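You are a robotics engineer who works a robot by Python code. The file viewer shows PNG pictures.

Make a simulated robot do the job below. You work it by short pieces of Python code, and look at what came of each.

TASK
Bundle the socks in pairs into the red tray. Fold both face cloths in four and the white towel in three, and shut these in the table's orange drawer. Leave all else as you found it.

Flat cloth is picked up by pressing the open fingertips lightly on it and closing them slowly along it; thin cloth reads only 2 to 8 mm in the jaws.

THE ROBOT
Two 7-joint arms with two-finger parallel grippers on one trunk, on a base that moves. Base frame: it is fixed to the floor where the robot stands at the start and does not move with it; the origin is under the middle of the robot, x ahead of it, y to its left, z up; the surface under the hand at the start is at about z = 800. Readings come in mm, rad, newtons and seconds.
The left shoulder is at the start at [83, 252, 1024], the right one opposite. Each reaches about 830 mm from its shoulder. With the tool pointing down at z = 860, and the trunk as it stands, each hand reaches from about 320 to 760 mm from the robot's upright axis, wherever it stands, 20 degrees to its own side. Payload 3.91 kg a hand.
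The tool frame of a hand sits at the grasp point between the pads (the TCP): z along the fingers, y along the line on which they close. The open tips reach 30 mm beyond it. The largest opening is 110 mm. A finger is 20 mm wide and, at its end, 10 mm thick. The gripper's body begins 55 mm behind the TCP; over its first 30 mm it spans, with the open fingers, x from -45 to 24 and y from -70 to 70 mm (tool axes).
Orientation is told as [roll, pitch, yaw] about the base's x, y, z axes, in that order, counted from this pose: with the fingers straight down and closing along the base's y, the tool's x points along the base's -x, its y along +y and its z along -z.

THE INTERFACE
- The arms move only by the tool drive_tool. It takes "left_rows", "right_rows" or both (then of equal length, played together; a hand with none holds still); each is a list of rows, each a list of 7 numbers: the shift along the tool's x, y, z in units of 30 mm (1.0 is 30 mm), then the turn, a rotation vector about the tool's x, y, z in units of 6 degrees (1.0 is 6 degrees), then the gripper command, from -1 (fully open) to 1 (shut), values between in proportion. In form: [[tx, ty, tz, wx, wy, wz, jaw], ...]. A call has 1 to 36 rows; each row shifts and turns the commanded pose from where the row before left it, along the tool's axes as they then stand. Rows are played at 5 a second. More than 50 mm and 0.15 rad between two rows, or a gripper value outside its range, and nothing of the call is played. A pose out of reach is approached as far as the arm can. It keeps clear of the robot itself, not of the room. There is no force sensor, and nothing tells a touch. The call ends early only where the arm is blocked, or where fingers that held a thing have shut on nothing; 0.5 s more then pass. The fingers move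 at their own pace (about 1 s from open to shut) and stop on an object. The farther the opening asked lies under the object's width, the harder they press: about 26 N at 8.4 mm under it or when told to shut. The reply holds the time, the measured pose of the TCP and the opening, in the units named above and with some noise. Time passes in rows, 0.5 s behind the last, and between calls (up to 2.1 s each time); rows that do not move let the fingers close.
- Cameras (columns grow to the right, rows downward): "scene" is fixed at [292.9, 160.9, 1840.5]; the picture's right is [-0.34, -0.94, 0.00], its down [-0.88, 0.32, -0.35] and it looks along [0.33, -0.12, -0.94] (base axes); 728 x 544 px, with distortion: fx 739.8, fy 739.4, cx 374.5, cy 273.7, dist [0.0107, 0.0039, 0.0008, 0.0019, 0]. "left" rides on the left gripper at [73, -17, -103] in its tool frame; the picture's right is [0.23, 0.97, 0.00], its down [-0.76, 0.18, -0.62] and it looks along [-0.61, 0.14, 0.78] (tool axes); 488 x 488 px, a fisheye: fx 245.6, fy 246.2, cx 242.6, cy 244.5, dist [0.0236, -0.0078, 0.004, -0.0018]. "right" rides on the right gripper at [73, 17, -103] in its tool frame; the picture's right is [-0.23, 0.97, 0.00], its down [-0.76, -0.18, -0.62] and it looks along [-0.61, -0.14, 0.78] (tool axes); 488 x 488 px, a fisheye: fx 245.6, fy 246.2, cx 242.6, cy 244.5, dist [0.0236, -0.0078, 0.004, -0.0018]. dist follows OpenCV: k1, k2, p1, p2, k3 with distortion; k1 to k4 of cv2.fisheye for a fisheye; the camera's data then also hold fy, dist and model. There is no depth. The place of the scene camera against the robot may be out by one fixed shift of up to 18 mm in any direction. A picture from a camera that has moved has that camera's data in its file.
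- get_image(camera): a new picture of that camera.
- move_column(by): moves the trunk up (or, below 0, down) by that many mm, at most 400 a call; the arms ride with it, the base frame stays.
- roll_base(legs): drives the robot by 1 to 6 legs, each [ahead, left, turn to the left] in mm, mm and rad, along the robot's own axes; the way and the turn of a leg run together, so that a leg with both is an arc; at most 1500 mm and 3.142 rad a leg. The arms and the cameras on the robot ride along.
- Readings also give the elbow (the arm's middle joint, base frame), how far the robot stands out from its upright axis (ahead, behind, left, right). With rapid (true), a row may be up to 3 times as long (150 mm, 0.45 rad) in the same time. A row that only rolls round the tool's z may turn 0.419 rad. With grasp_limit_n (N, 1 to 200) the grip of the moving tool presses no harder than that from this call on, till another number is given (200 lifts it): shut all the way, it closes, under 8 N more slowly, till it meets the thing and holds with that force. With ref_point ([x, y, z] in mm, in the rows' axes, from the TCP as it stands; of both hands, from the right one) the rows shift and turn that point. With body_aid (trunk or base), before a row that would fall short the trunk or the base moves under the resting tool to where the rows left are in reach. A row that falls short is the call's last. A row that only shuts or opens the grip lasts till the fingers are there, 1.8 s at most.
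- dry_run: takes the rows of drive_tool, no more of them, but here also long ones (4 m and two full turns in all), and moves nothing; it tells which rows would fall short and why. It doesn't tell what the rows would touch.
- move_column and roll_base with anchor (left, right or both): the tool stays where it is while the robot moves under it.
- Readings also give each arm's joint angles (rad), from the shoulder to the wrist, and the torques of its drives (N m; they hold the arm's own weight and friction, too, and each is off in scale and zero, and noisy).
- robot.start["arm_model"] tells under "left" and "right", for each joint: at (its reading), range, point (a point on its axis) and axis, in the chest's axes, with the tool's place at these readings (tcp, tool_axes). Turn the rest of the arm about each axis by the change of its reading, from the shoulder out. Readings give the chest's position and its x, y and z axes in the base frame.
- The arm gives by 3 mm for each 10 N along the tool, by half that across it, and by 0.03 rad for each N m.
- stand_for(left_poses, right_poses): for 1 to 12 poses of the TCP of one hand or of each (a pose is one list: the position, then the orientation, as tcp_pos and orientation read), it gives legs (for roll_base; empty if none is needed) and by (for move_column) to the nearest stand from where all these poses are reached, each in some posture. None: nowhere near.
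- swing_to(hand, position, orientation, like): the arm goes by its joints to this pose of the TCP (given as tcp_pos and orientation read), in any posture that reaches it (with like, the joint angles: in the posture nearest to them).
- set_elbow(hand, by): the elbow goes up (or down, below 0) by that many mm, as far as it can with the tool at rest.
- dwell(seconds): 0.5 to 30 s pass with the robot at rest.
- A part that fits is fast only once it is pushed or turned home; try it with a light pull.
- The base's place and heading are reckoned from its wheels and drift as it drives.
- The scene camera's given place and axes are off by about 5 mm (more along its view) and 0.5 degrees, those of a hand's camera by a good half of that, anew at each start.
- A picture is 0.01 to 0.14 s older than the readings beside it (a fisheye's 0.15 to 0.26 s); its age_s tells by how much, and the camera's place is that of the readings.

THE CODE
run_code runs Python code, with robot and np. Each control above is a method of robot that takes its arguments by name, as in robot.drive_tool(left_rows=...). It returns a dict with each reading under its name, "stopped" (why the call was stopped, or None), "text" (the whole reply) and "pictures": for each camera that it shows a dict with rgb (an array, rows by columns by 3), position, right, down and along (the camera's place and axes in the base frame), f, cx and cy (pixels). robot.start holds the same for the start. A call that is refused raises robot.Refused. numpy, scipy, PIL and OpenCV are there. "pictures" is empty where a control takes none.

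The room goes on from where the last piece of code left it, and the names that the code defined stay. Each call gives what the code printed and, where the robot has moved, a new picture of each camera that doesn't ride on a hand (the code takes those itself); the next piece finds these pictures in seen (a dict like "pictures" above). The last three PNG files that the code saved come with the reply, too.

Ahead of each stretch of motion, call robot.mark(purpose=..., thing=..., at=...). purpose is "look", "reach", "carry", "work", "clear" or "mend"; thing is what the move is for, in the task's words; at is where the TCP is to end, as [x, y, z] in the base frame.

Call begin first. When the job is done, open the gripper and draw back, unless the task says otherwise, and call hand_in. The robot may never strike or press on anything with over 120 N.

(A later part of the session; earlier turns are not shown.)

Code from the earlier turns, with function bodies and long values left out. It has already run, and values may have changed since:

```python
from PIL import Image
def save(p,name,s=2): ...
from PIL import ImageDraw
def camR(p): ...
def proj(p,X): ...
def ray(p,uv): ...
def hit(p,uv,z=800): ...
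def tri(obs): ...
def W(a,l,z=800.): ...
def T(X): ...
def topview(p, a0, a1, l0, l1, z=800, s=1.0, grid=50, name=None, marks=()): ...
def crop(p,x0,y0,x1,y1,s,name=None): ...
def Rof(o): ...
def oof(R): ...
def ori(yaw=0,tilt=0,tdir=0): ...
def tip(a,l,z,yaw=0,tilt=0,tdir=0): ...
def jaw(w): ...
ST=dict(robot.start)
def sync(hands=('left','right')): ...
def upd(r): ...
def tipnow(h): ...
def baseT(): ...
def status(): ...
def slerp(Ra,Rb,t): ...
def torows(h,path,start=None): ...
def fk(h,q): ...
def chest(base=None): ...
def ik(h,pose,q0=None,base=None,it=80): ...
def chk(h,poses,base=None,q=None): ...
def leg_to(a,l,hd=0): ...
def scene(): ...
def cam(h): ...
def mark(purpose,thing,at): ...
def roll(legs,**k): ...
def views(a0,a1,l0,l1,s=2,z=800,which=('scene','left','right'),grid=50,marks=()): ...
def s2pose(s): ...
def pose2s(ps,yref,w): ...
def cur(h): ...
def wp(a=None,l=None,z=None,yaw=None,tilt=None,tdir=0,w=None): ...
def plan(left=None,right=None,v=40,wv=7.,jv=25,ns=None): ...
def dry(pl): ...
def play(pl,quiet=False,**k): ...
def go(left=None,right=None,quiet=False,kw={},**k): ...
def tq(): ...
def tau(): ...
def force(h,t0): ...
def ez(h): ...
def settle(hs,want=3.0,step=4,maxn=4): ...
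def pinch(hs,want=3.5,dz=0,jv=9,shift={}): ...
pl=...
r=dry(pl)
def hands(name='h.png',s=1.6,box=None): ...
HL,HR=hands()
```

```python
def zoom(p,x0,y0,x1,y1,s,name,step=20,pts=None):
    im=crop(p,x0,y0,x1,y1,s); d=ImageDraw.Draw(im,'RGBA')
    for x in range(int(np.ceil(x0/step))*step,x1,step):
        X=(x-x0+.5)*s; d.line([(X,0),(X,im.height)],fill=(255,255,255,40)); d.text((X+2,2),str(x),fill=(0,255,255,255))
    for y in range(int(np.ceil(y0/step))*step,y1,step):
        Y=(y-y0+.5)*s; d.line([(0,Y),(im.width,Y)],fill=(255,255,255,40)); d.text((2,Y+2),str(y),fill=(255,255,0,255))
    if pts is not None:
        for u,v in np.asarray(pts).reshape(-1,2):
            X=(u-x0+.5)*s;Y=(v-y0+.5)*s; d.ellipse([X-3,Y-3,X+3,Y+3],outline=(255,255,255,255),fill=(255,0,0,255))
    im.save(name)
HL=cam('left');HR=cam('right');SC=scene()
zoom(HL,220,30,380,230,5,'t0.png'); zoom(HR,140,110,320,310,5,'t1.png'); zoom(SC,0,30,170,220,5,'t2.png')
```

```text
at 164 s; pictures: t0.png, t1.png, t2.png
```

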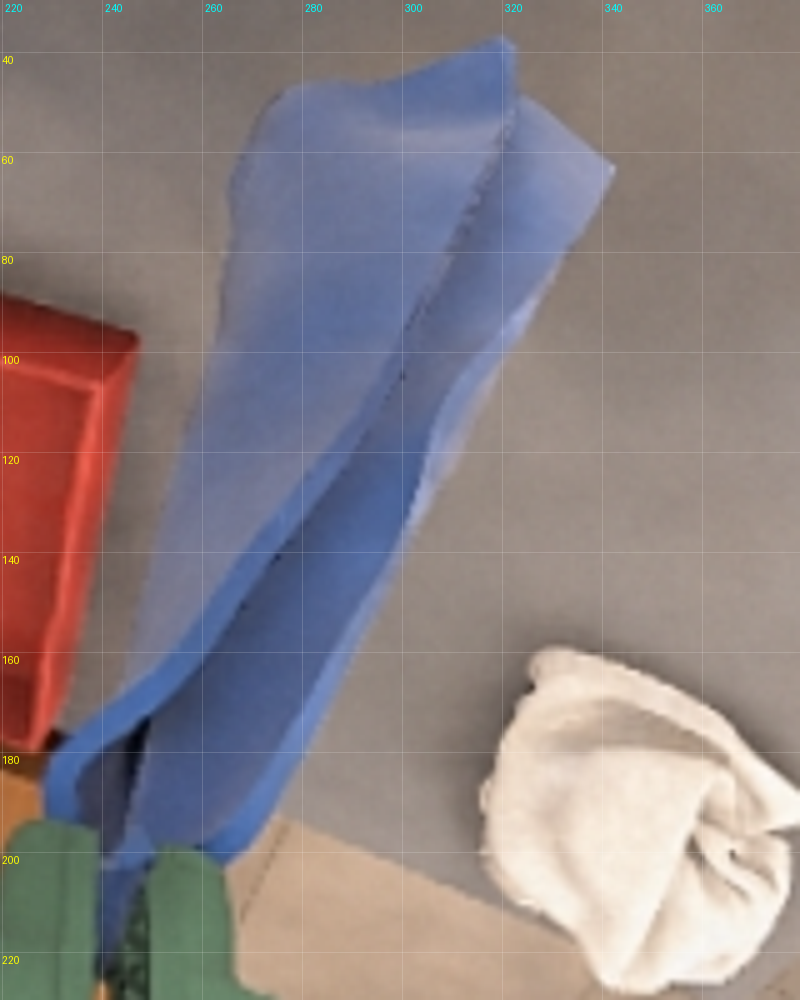

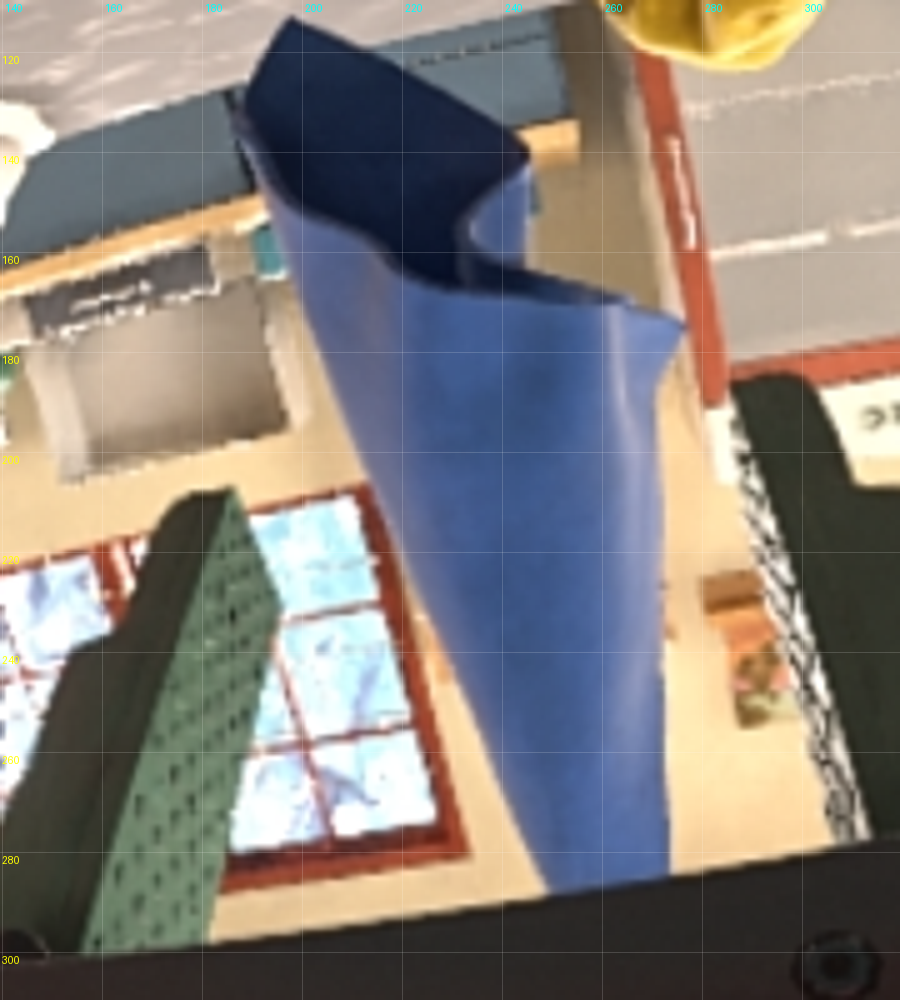

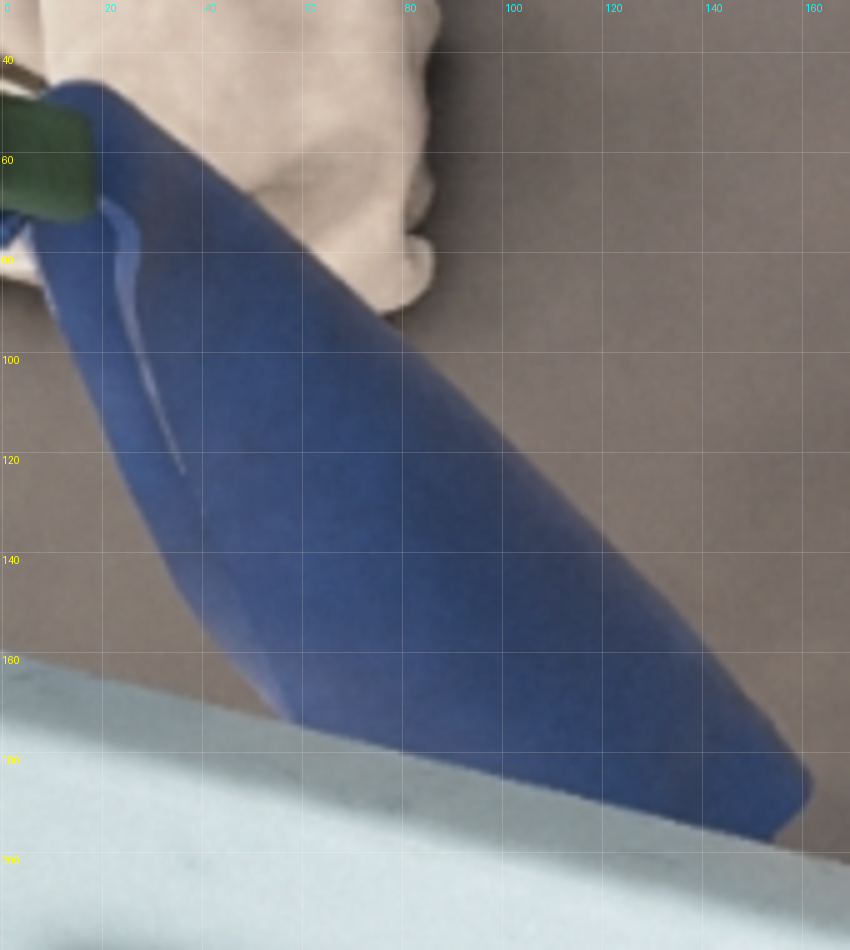

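```python
HL0,HR0=HL,HR
HL=cam('left');HR=cam('right');SC=scene()
zoom(HL,220,20,380,230,4.5,'t0.png'); zoom(HR,140,100,320,310,4.5,'t1.png')
for a,b in [((320,37),(276,174)),((342,63),(265,169))]:
    X,e=tri([(HL0,a),(HR0,b)]); print(T(X),e)
```

```text
[597.6 630.9 967.2] [5.4, 5.4]
[618.4 670.7 959. ] [0.7, 0.7]
at 166 s; pictures: t0.png, t1.png
```

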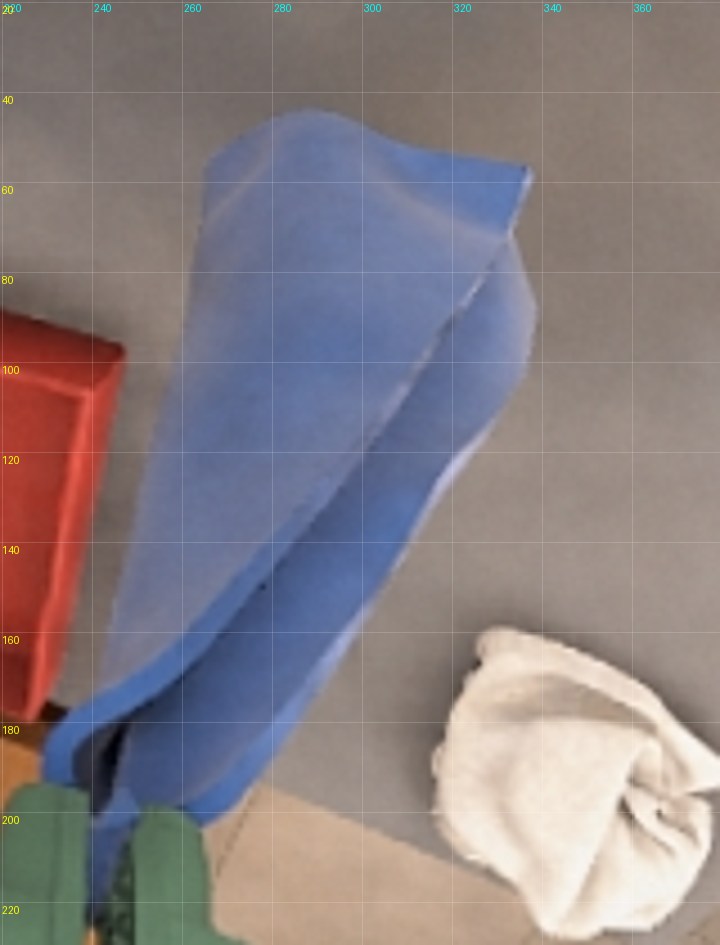

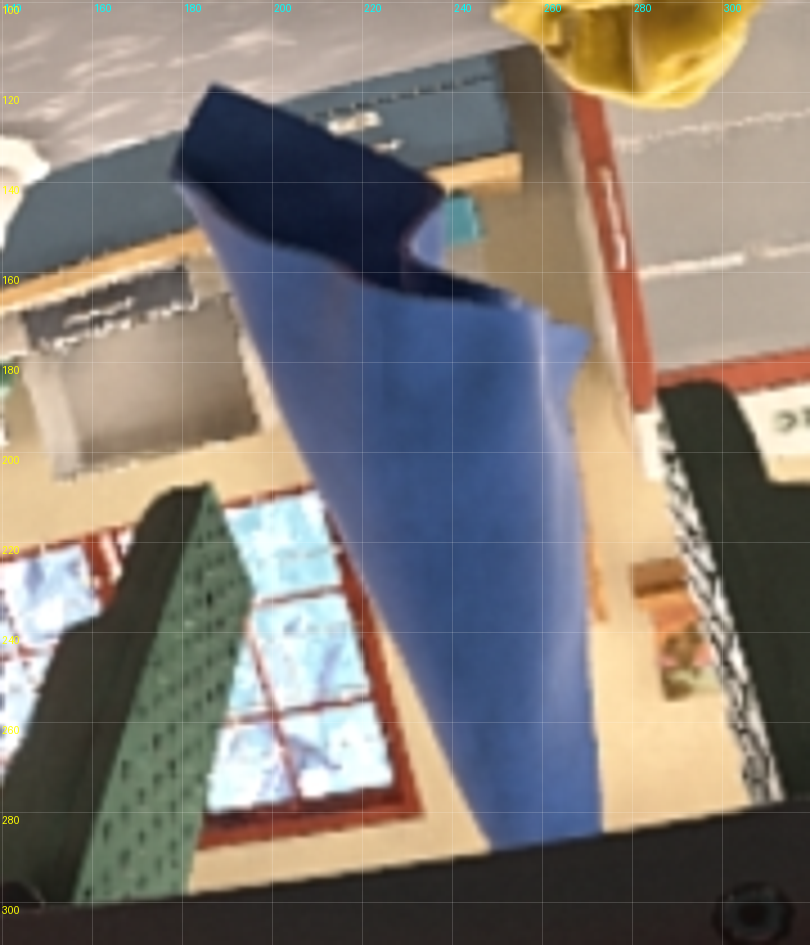

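```python
for a,b in [((337,57),(270,173)),((308,52),(259,169))]:
    X,e=tri([(HL,a),(HR,b)]); print(T(X),e)
for uv,z in [((337,57),965),((320,54),955),((305,51),945),((288,44),935),((275,48),925),((265,56),915),((339,87),935),((333,72),950)]:
    X=hit(HL,uv,z)[0]; print(uv,T(X),proj(HR,X))
for t,td,y in [(20,10,50),(15,0,70),(25,20,60),(10,0,90)]:
    print(t,td,y); chk('left',[tip(670,640,1180,y,t,td)])
for az in(50,65,80):
    print(az); chk('right',[tip(640-120*np.cos(np.radians(az)),620-120*np.sin(np.radians(az)),925,az,70,az),tip(640,620,915,az,70,az)])
```

```text
[610.9 660.8 967. ] [0.9, 0.9]
[626.2 621.8 953.3] [2.9, 2.9]
(337, 57) [610.6 660.9 965. ] [270.4 171.6]
(320, 54) [619.  638.4 955. ] [264.9 167.8]
(305, 51) [625.8 617.  945. ] [259.8 163.3]
(288, 44) [626.8 589.6 935. ] [257.7 157.6]
(275, 48) [643.  570.8 925. ] [244.8 153.2]
(265, 56) [665.4 556.5 915. ] [226.6 149.7]
(339, 87) [663.8 683.5 935. ] [238.8 160.9]
(333, 72) [639.2 664.9 950. ] [253.1 166.5]
20 10 50
left [ 659.9  638.2 1208.2] err 0 0 [2.89, 0.37, -1.52, 1.25, -1.33, 1.9, -1.37]
15 0 70
left [ 662.2  640.  1209. ] err 0 0 [2.89, 0.36, -1.53, 1.16, -1.25, 1.91, -1.06]
25 20 60
left [ 658.1  635.7 1207.2] err 0 0 [2.92, 0.36, -1.55, 1.31, -1.39, 1.9, -1.18]
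10 0 90
left [ 664.8  640.  1209.5] err 0 0 [2.89, 0.31, -1.57, 1.04, -1.19, 1.96, -0.77]
50
right [544.7 506.5 935.3] err 1 0 [1.77, 0.61, -1.26, 2.48, 0.43, -1.12, 1.01]
right [621.9 598.4 925.3] err 0 0 [1.81, 0.33, -1.31, 2.07, 0.41, -1.0, 0.95]
65
right [577.4 485.7 935.3] err 0 0 [1.93, 0.81, -1.37, 2.31, 0.85, -0.59, 0.65]
right [628.1 594.5 925.3] err 0 0 [1.93, 0.44, -1.39, 1.98, 0.76, -0.63, 0.67]
80
right [614.3 474.1 935.3] err 0 0 [1.99, 0.82, -1.4, 2.03, 1.87, -0.47, -0.43]
right [635.1 592.2 925.3] err 0 0 [2.09, 0.46, -1.55, 1.82, 1.6, -0.35, -0.12]
at 166 s; pictures: none, as the robot has not moved
```

```python
pl=plan(left=[wp(655,640,1215,65,16,-20),wp(660,650,1172,125,10,-10)],v=15,wv=6)
r=dry(pl)
if 'every row' in r['text']:
    mark('work','blue face cloth, present its second corner',pl['left']['path'][-1][0])
    play(pl)
HL,HR=hands()
```

```text
dry 21 rows: every row is in reach
t 173.5 stopped: None base [114.4 496.8   0. ] chest z 1030.9
  left tip [ 659.1  650.2 1171.9] err [-0.9  0.2 -0. ] 0.2deg open 4.1 q [2.92, 0.39, -1.63, 1.15, -1.11, 1.9, -0.13]
  right tip [639.8 365.1 960.3] err [-0.2  0.1  0.3] 0.1deg open 60.5 q [1.8, 0.99, -1.04, 1.78, 2.42, -1.01, -1.04]
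at 174 s; pictures: scene, h.png
```

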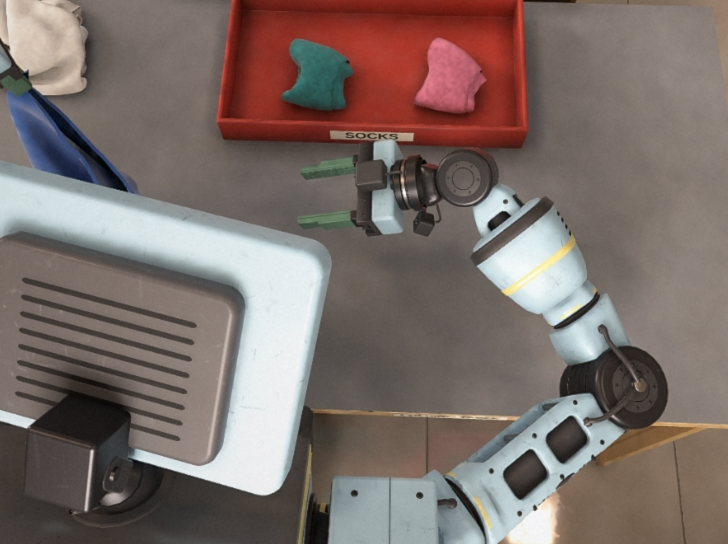

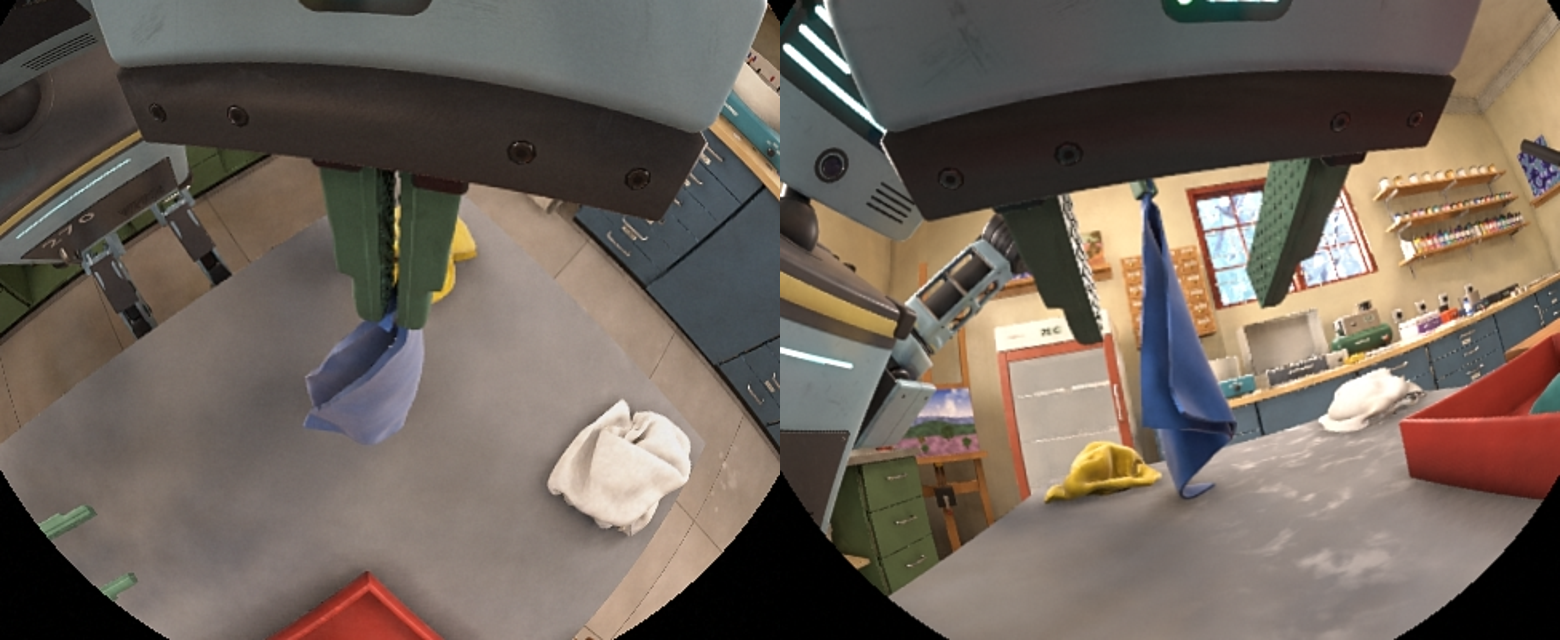

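```python
HL=cam('left');HR=cam('right');SC=scene()
zoom(HL,210,105,320,215,8,'t0.png',step=10); zoom(HR,190,80,290,230,6.5,'t1.png',step=10)
```

```text
at 175 s; pictures: t0.png, t1.png
```

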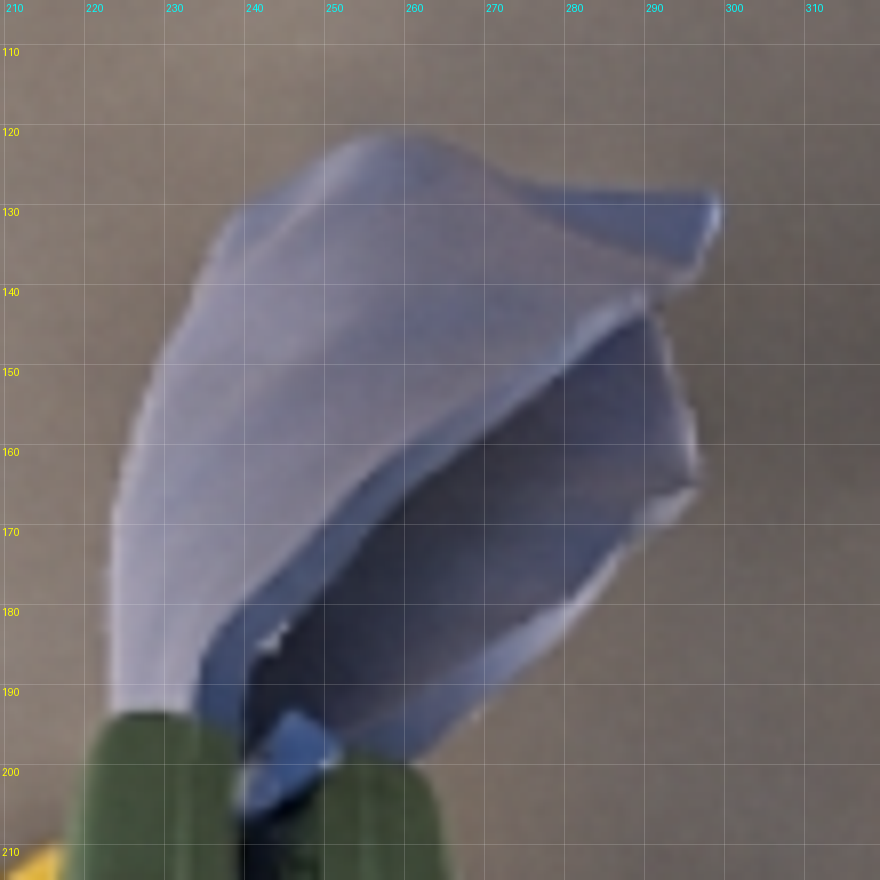

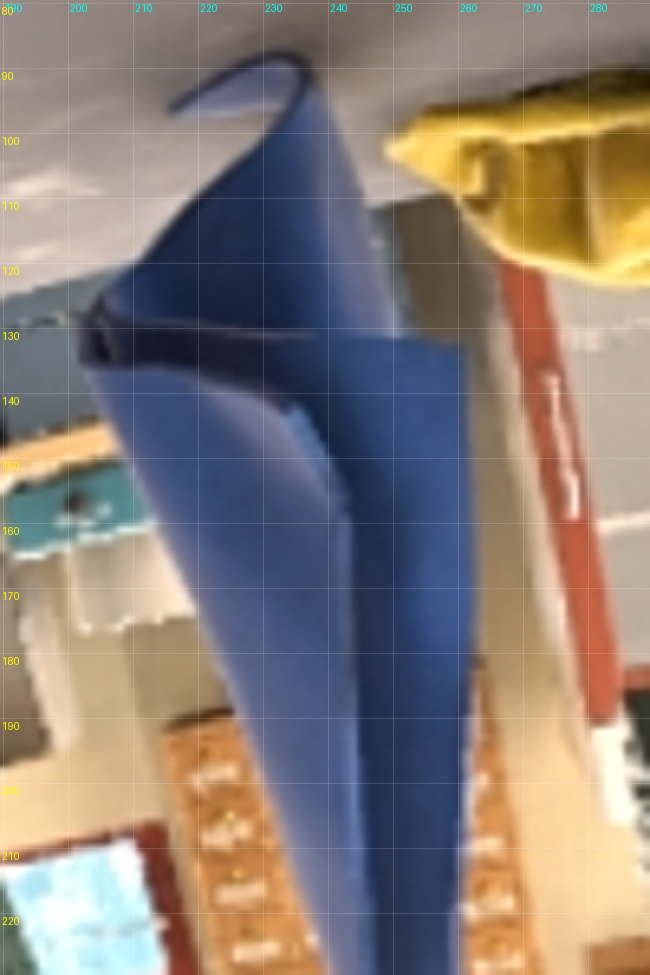

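```python
def along(pa,uva,pb,zs):
    for z in zs:
        X=hit(pa,uva,z)[0]; print('  ',uva,T(X),proj(pb,X))
for a,b in [((299,129),(234,142)),((297,164),(261,133)),((296,138),(243,157))]:
    X,e=tri([(HL,a),(HR,b)]); print(T(X),e)
along(HL,(275,127),HR,(880,890,900))
along(HL,(257,121),HR,(870,880,890))
along(HL,(290,143),HR,(870,880,890))
```

```text
[648.7 577.8 906.2] [6.4, 6.4]
[605.5 617.2 899.4] [8.5, 8.5]
[642.7 591.8 930.4] [5.5, 5.5]
   (275, 127) [667.1 606.8 880. ] [224.9 129. ]
   (275, 127) [667.6 606.7 890. ] [226.  135.2]
   (275, 127) [668.2 606.6 900. ] [227.  141.4]
   (257, 121) [694.5 623.9 870. ] [208.8 128.4]
   (257, 121) [694.5 623.5 880. ] [210.1 134.1]
   (257, 121) [694.4 623.  890. ] [211.5 139.9]
   (290, 143) [628.  604.4 870. ] [248.1 117.1]
   (290, 143) [629.4 604.4 880. ] [248.6 123.5]
   (290, 143) [630.8 604.4 890. ] [249.1 129.8]
at 175 s; pictures: none, as the robot has not moved
```

```python
def az(d): return np.array([np.cos(np.radians(d)),np.sin(np.radians(d))])
c=np.array([655,578.]); p=c-45*az(66)
pl=plan(right=[wp(622,470,940,74,72,74,w=46),wp(p[0],p[1],922,66,74,66,w=44)],v=[32,20])
r=dry(pl); HR1=HR
if 'every row' in r['text']:
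    mark('reach','second corner of the blue face cloth',W(655,578,912))
    play(pl)
HL=cam('left');HR=cam('right')
zoom(HL,210,60,380,215,5.5,'t0.png',step=10); zoom(HR,150,90,340,290,5,'t1.png',step=10)
```

```text
dry 8 rows: every row is in reach
t 177.1 stopped: None base [114.4 496.8   0. ] chest z 1031.5
  left tip [ 660.   650.4 1172.4] err [0.  0.3 0.4] 0.1deg open 4.1 q [2.92, 0.39, -1.63, 1.15, -1.11, 1.9, -0.13]
  right tip [636.5 537.9 922.4] err [-0.2  1.   0.3] 0.1deg open 45.4 q [1.88, 0.71, -1.36, 2.12, 0.9, -0.47, 0.51]
at 177 s; pictures: scene, t0.png, t1.png
```

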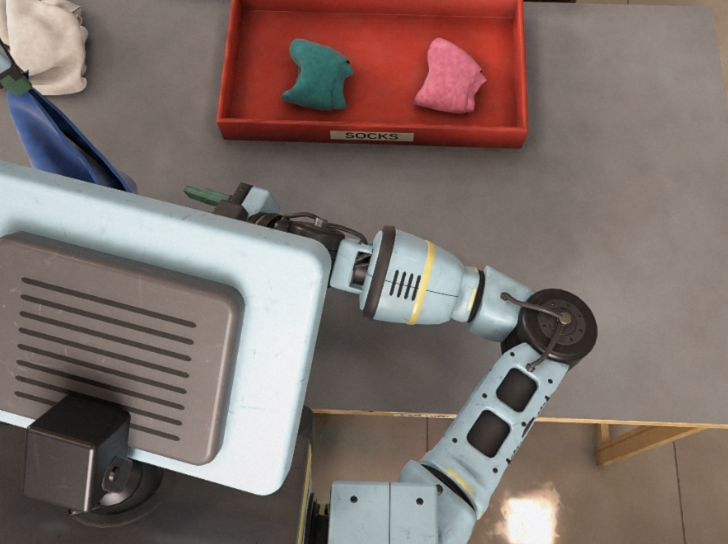

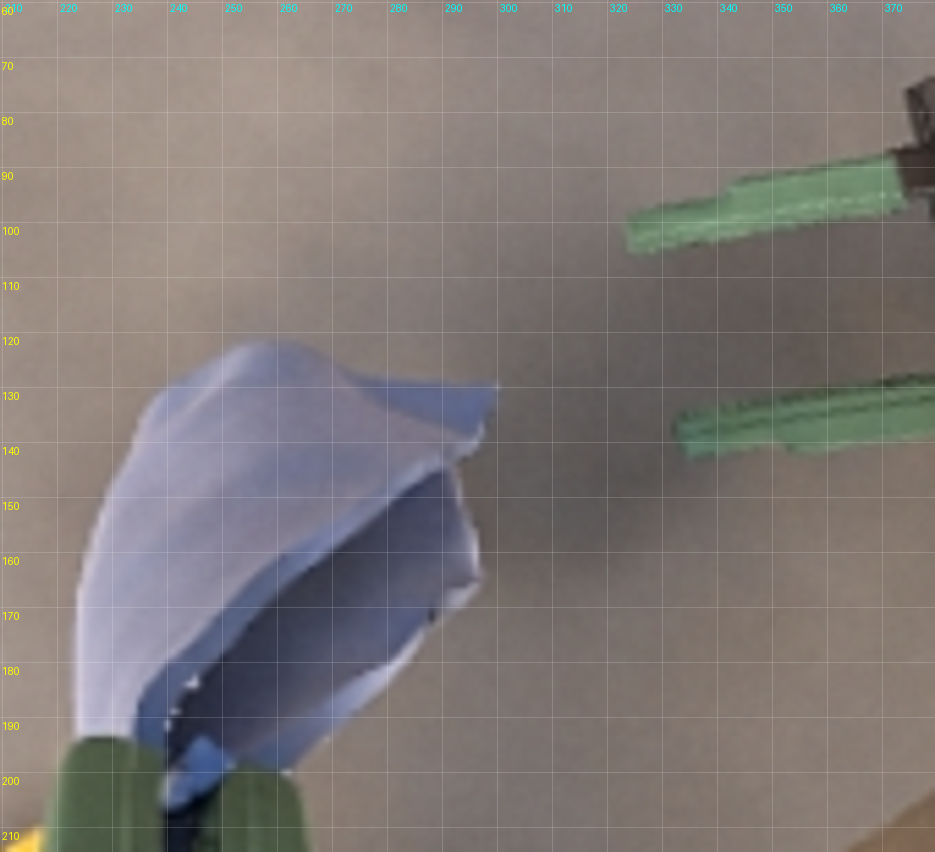

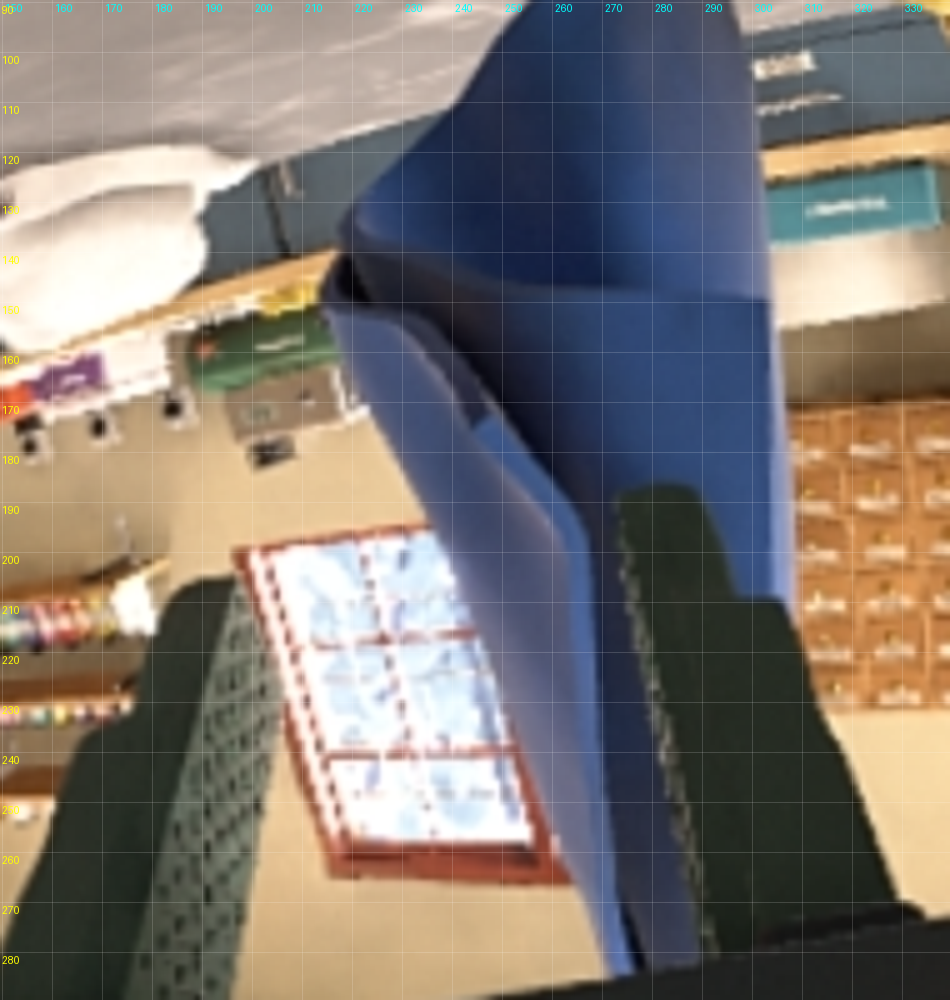

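```python
def toolpt(h,x,y,z):
    R=Rof(ST[h+'_orientation']); return np.array(ST[h+'_tcp_pos'])+R@np.array([x,y,z],float)
w=ST['right_opening']
for sy,uv in ((-1,(324,105)),(1,(331,135))):
    X=toolpt('right',-10,sy*w/2,30); print(T(X),proj(HL,X),'seen at',T(hit(HL,uv,X[2]))[0])
print(T(tri([(HR1,(234,142)),(HR,(246,174))])[0]))
X,e=tri([(HL,(299.5,129.5)),(HR,(246,174))]); print(T(X),e)
X,e=tri([(HL,(296,139)),(HR,(264,196))]); print(T(X),e)
print([proj(HR,toolpt('right',10,s*w/2,30)) for s in(-1,1)])
```

```text
[658.4 531.1 931.9] [319.  103.1] seen at [651.6 526.7 931.9]
[616.9 549.6 932. ] [326.  132.1] seen at [608.7 545.9 932. ]
[655.1 585.5 906.4]
[644.9 576.5 907. ] [4.1, 4.1]
[640.2 591.3 929.3] [4.8, 4.8]
[array([202.7, 201.1]), array([275.6, 185.9])]
at 177 s; pictures: none, as the robot has not moved
```

```python
go(right=[wp(648,576,918,64,74,64,w=40),wp(661,605,911,62,74,62,w=36)],v=14,quiet=True)
HL=cam('left');HR=cam('right')
zoom(HL,210,60,380,215,4,'t0.png',step=20); zoom(HR,150,110,340,300,3.5,'t1.png',step=20)
```

```text
at 179 s; pictures: scene, t0.png, t1.png
```

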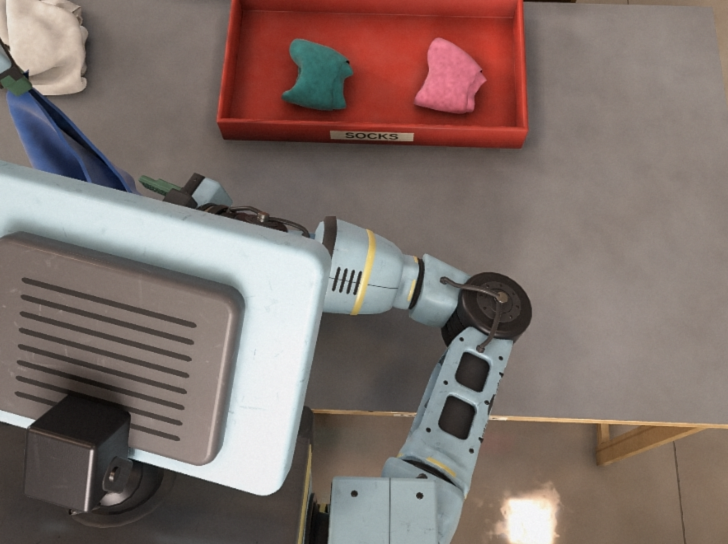

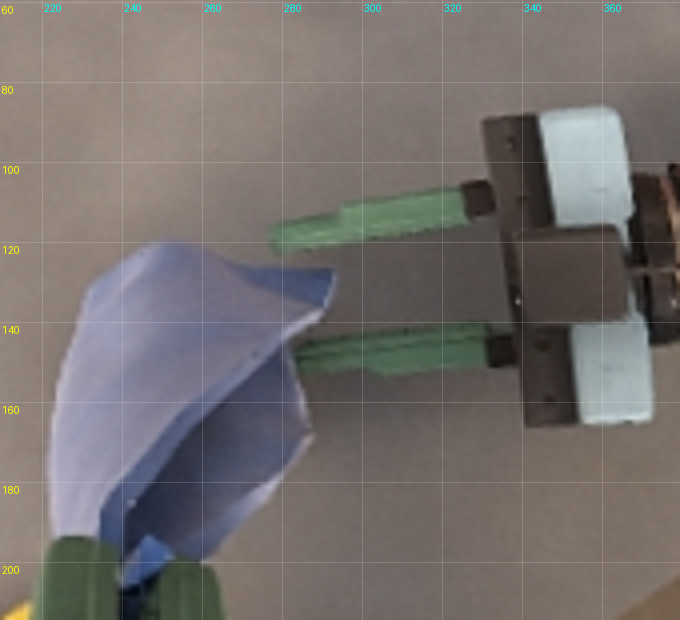

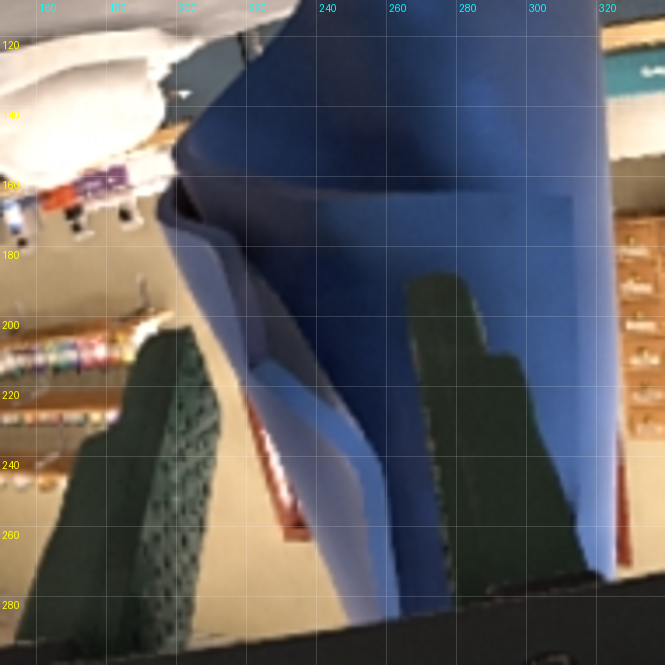

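```python
def shut(h,**k):
    pl=plan(**{h:[wp(w=0,**k)]},jv=10)
    pl[h]['rows']+= [[0,0,0,0,0,0,1.0]]; pl[h]['path'].append(pl[h]['path'][-1]); pl[h]['ss']=np.vstack([pl[h]['ss'],pl[h]['ss'][-1]])
    play(pl)
shut('right',a=667,l=611,z=909)
HL=cam('left');HR=cam('right')
zoom(HL,210,60,380,215,4,'t0.png',step=20); zoom(HR,150,110,340,300,3.5,'t1.png',step=20)
```

```text
t 181.7 stopped: None base [114.4 496.8   0. ] chest z 1031.4
  left tip [ 660.   650.2 1172.4] err [-0.   0.2  0.4] 0.1deg open 4.1 q [2.92, 0.39, -1.63, 1.15, -1.11, 1.9, -0.13]
  right tip [666.7 610.8 909. ] err [-0.3 -0.2  0. ] 0.0deg open 3.0 q [1.81, 0.44, -1.31, 1.94, 0.68, -0.59, 0.63]
at 182 s; pictures: scene, t0.png, t1.png
```

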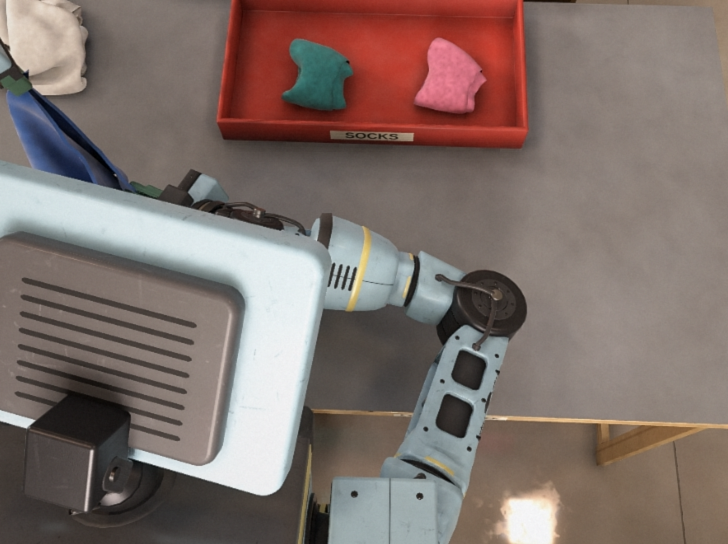

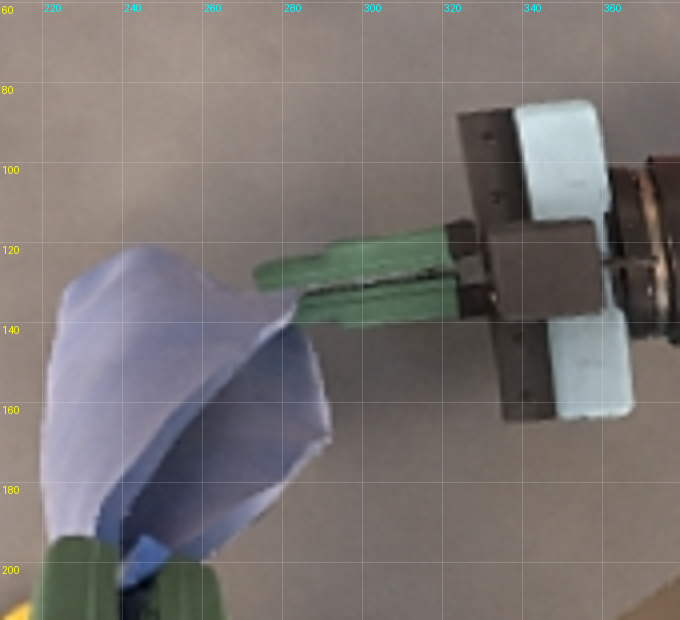

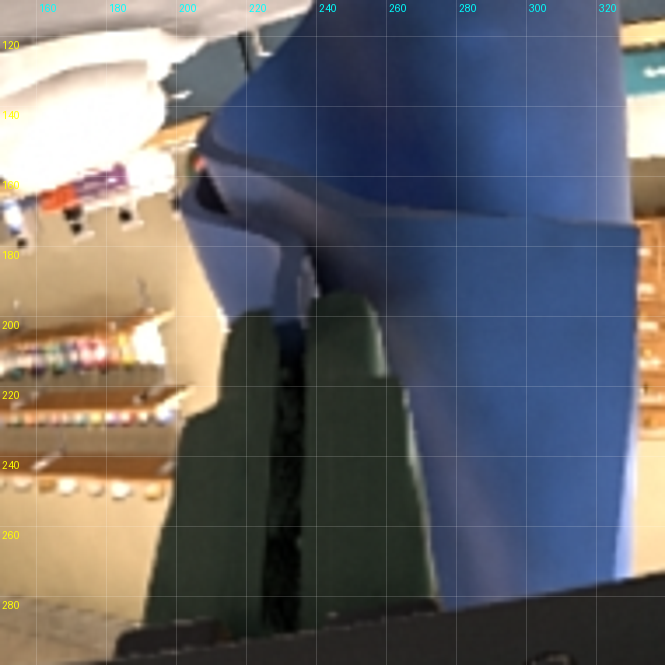

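```python
pl=plan(left=[wp(660,615,1168,90,12,-40),wp(657,545,1138,45,18,-70),wp(655,480,1108,5,22,-80)],
        right=[wp(660,495,952,74,58,74),wp(657,320,1042,86,28,82),wp(655,224,1099,90,8,40)],v=28,wv=6)
r=dry(pl)
d=[np.linalg.norm(a[:3]-b[:3]) for a,b in zip(pl['left']['ss'],pl['right']['ss'])]; print(np.round(d))
if 'every row' in r['text']:
    mark('work','spread the blue face cloth',pl['right']['path'][-1][0])
    play(pl); tq()
HL,HR=hands()
```

```text
dry 21 rows: every row is in reach
[262. 258. 255. 252. 249. 247. 245. 243. 240. 239. 239. 241. 243. 245. 246. 248. 249. 250. 252. 254. 256.]
t 187.6 stopped: None base [114.4 496.8   0. ] chest z 1031.3
  left tip [ 654.9  479.7 1108.1] err [-0.3 -0.2  0.1] 0.4deg open 4.1 q [2.61, 0.22, -1.3, 1.21, -1.17, 1.66, -1.91]
  right tip [ 655.   224.5 1099.6] err [0.  0.5 0.6] 0.1deg open 3.0 q [2.71, 0.75, -1.46, 1.41, 1.91, -1.95, -0.79]
  left torque [16.16, 2.23, 6.06, -3.84, 0.08, -0.19, -0.15]
  right torque [16.65, -3.8, 7.08, -1.88, -0.1, 0.05, -0.01]
at 188 s; pictures: scene, h.png
```

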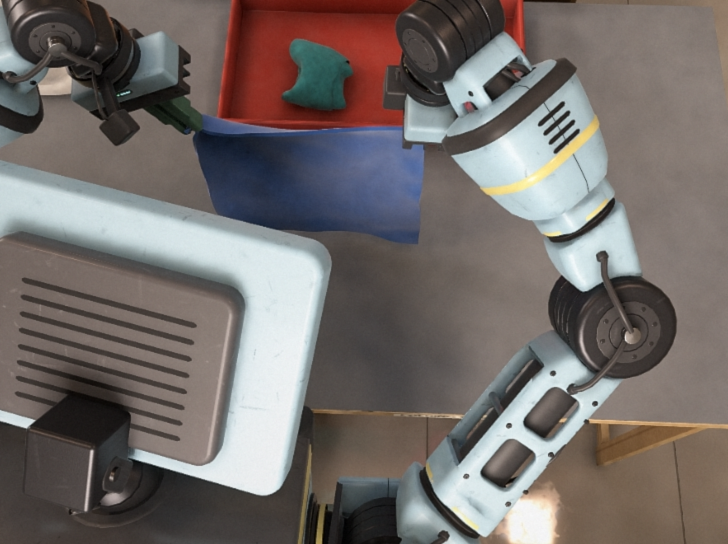

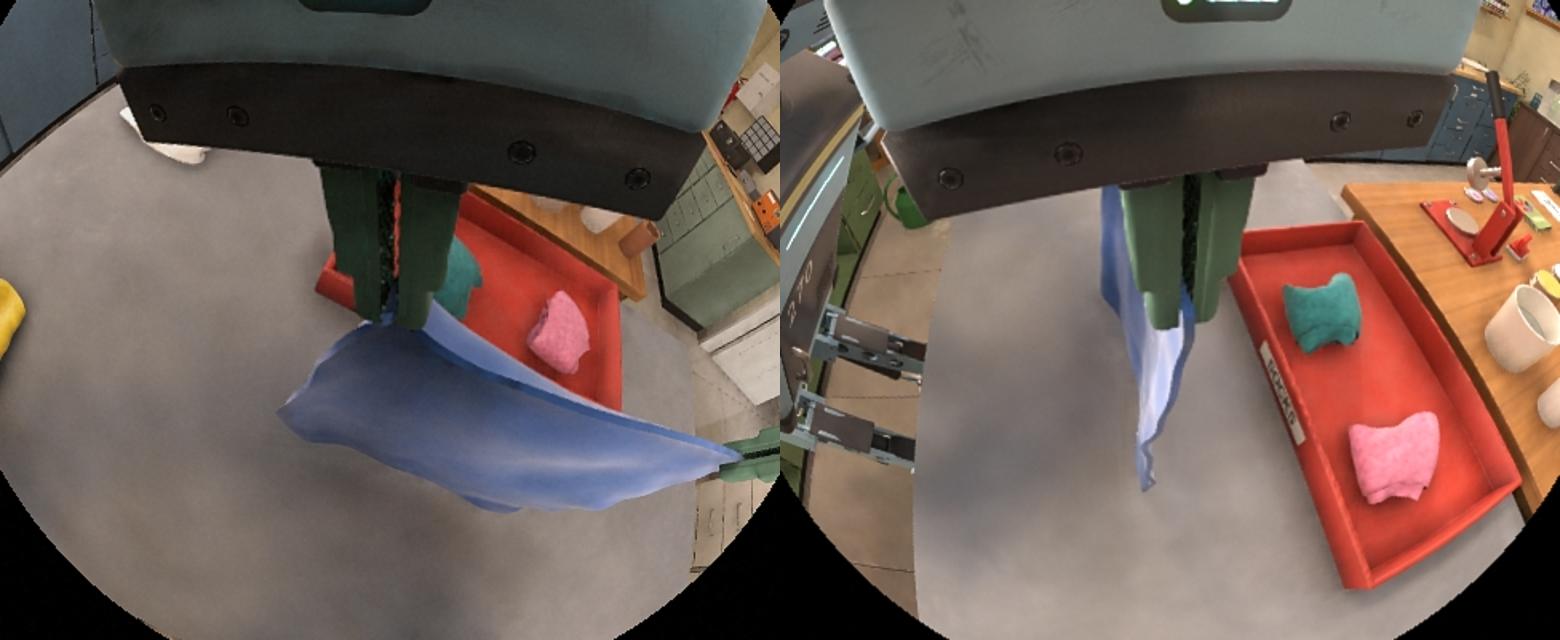

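```python
pl=plan(left=[wp(655,485,1085,3,20,-85),wp(575,486,995,0,18,-90),wp(470,486,880,0,18,-90)],
        right=[wp(655,218,1076,90,6,40),wp(575,217,986,90,2,60),wp(470,217,871,90,0,90)],v=[12,24,24],wv=6)
r=dry(pl)
if 'every row' in r['text']:
    mark('work','lay the blue face cloth on the table',pl['right']['path'][-1][0])
    play(pl); tq()
HL,HR=hands()
SC=scene()
topview(SC,400,750,130,560,z=802,s=2.2,name='t0.png',grid=25)
topview(HR,400,750,130,560,z=797,s=2.2,name='t1.png',grid=25,marks=[tipnow('right'),tipnow('left')]);
```

```text
dry 14 rows: every row is in reach
t 193.6 stopped: None base [114.4 496.8   0. ] chest z 1030.1
  left tip [469.9 484.2 880.6] err [-0.2 -1.6  0.6] 0.5deg open 4.1 q [2.34, 0.43, -1.49, 2.21, -1.44, 1.29, -1.33]
  right tip [469.4 219.3 871. ] err [-0.7  2.   0. ] 0.7deg open 3.0 q [2.44, 1.23, -1.57, 2.43, 1.81, -1.65, -0.36]
  left torque [12.21, 2.43, 5.15, -2.37, 0.08, 0.91, -0.05]
  right torque [9.78, -2.28, 6.48, -2.67, -0.24, -1.29, -0.08]
at 194 s; pictures: scene, h.png, t0.png, t1.png
```

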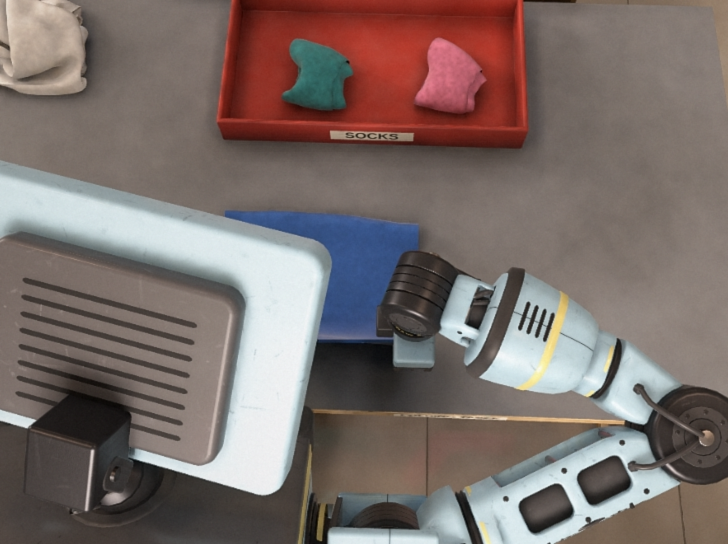

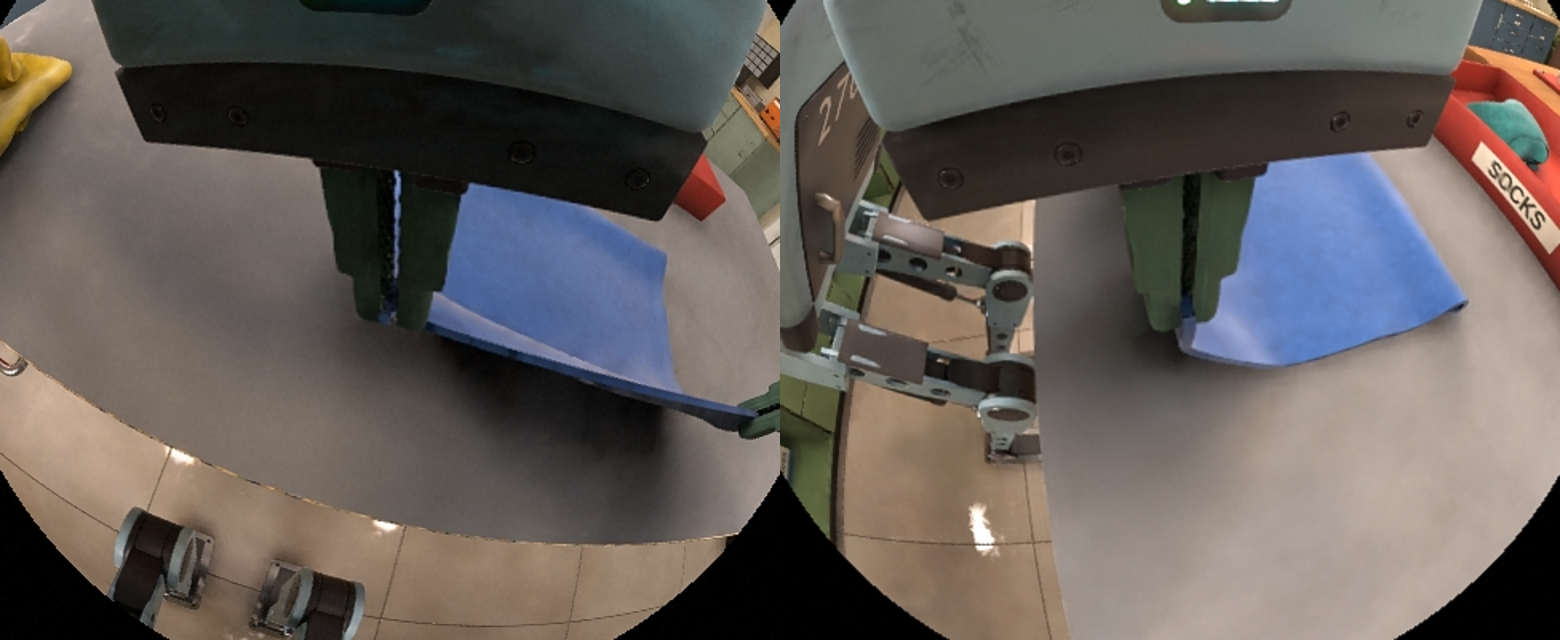

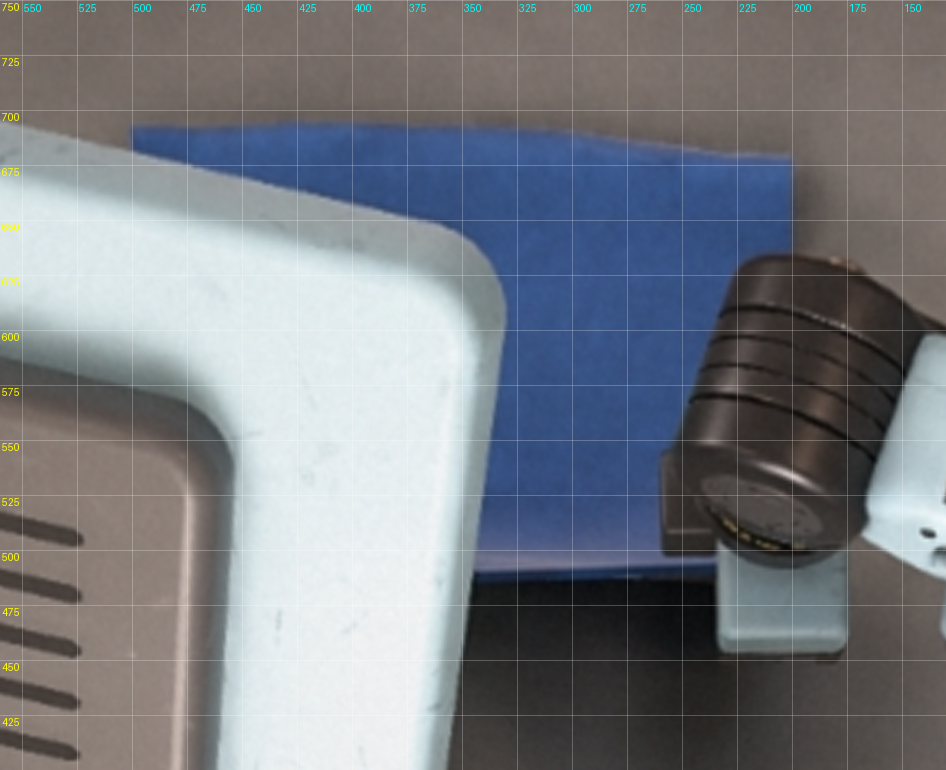

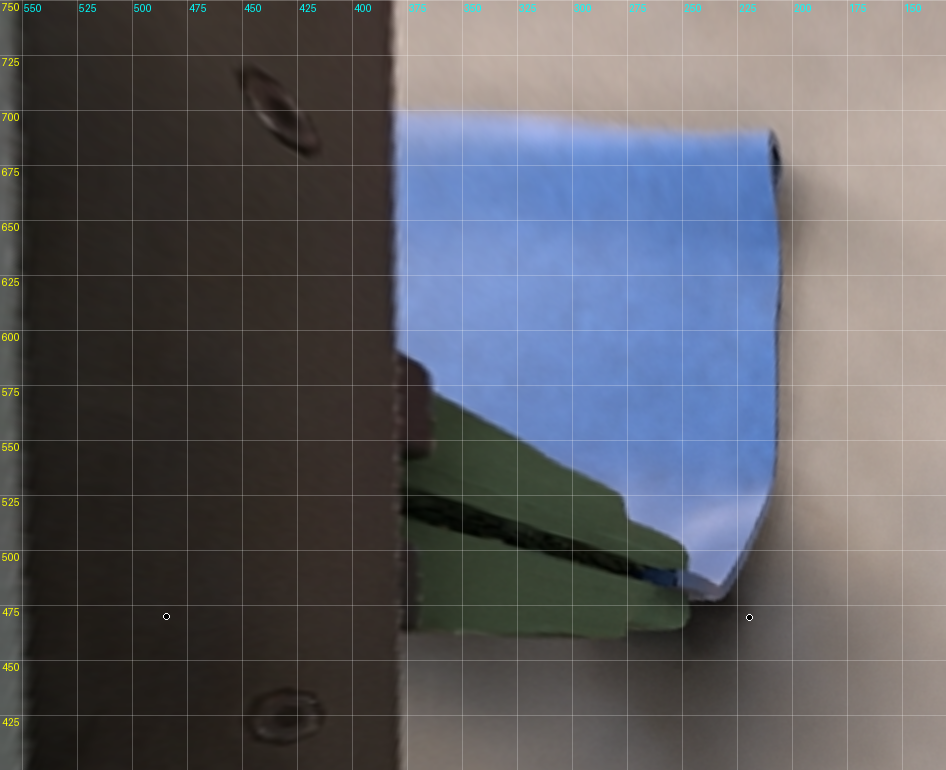

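```python
crop(HR,30,170,130,310,7).rotate(180).save('t0.png')
crop(SC,210,190,440,260,6,'t1.png')
crop(HL,50,200,150,290,7).rotate(180).save('t2.png')
```

```text
at 194 s; pictures: t0.png, t1.png, t2.png
```

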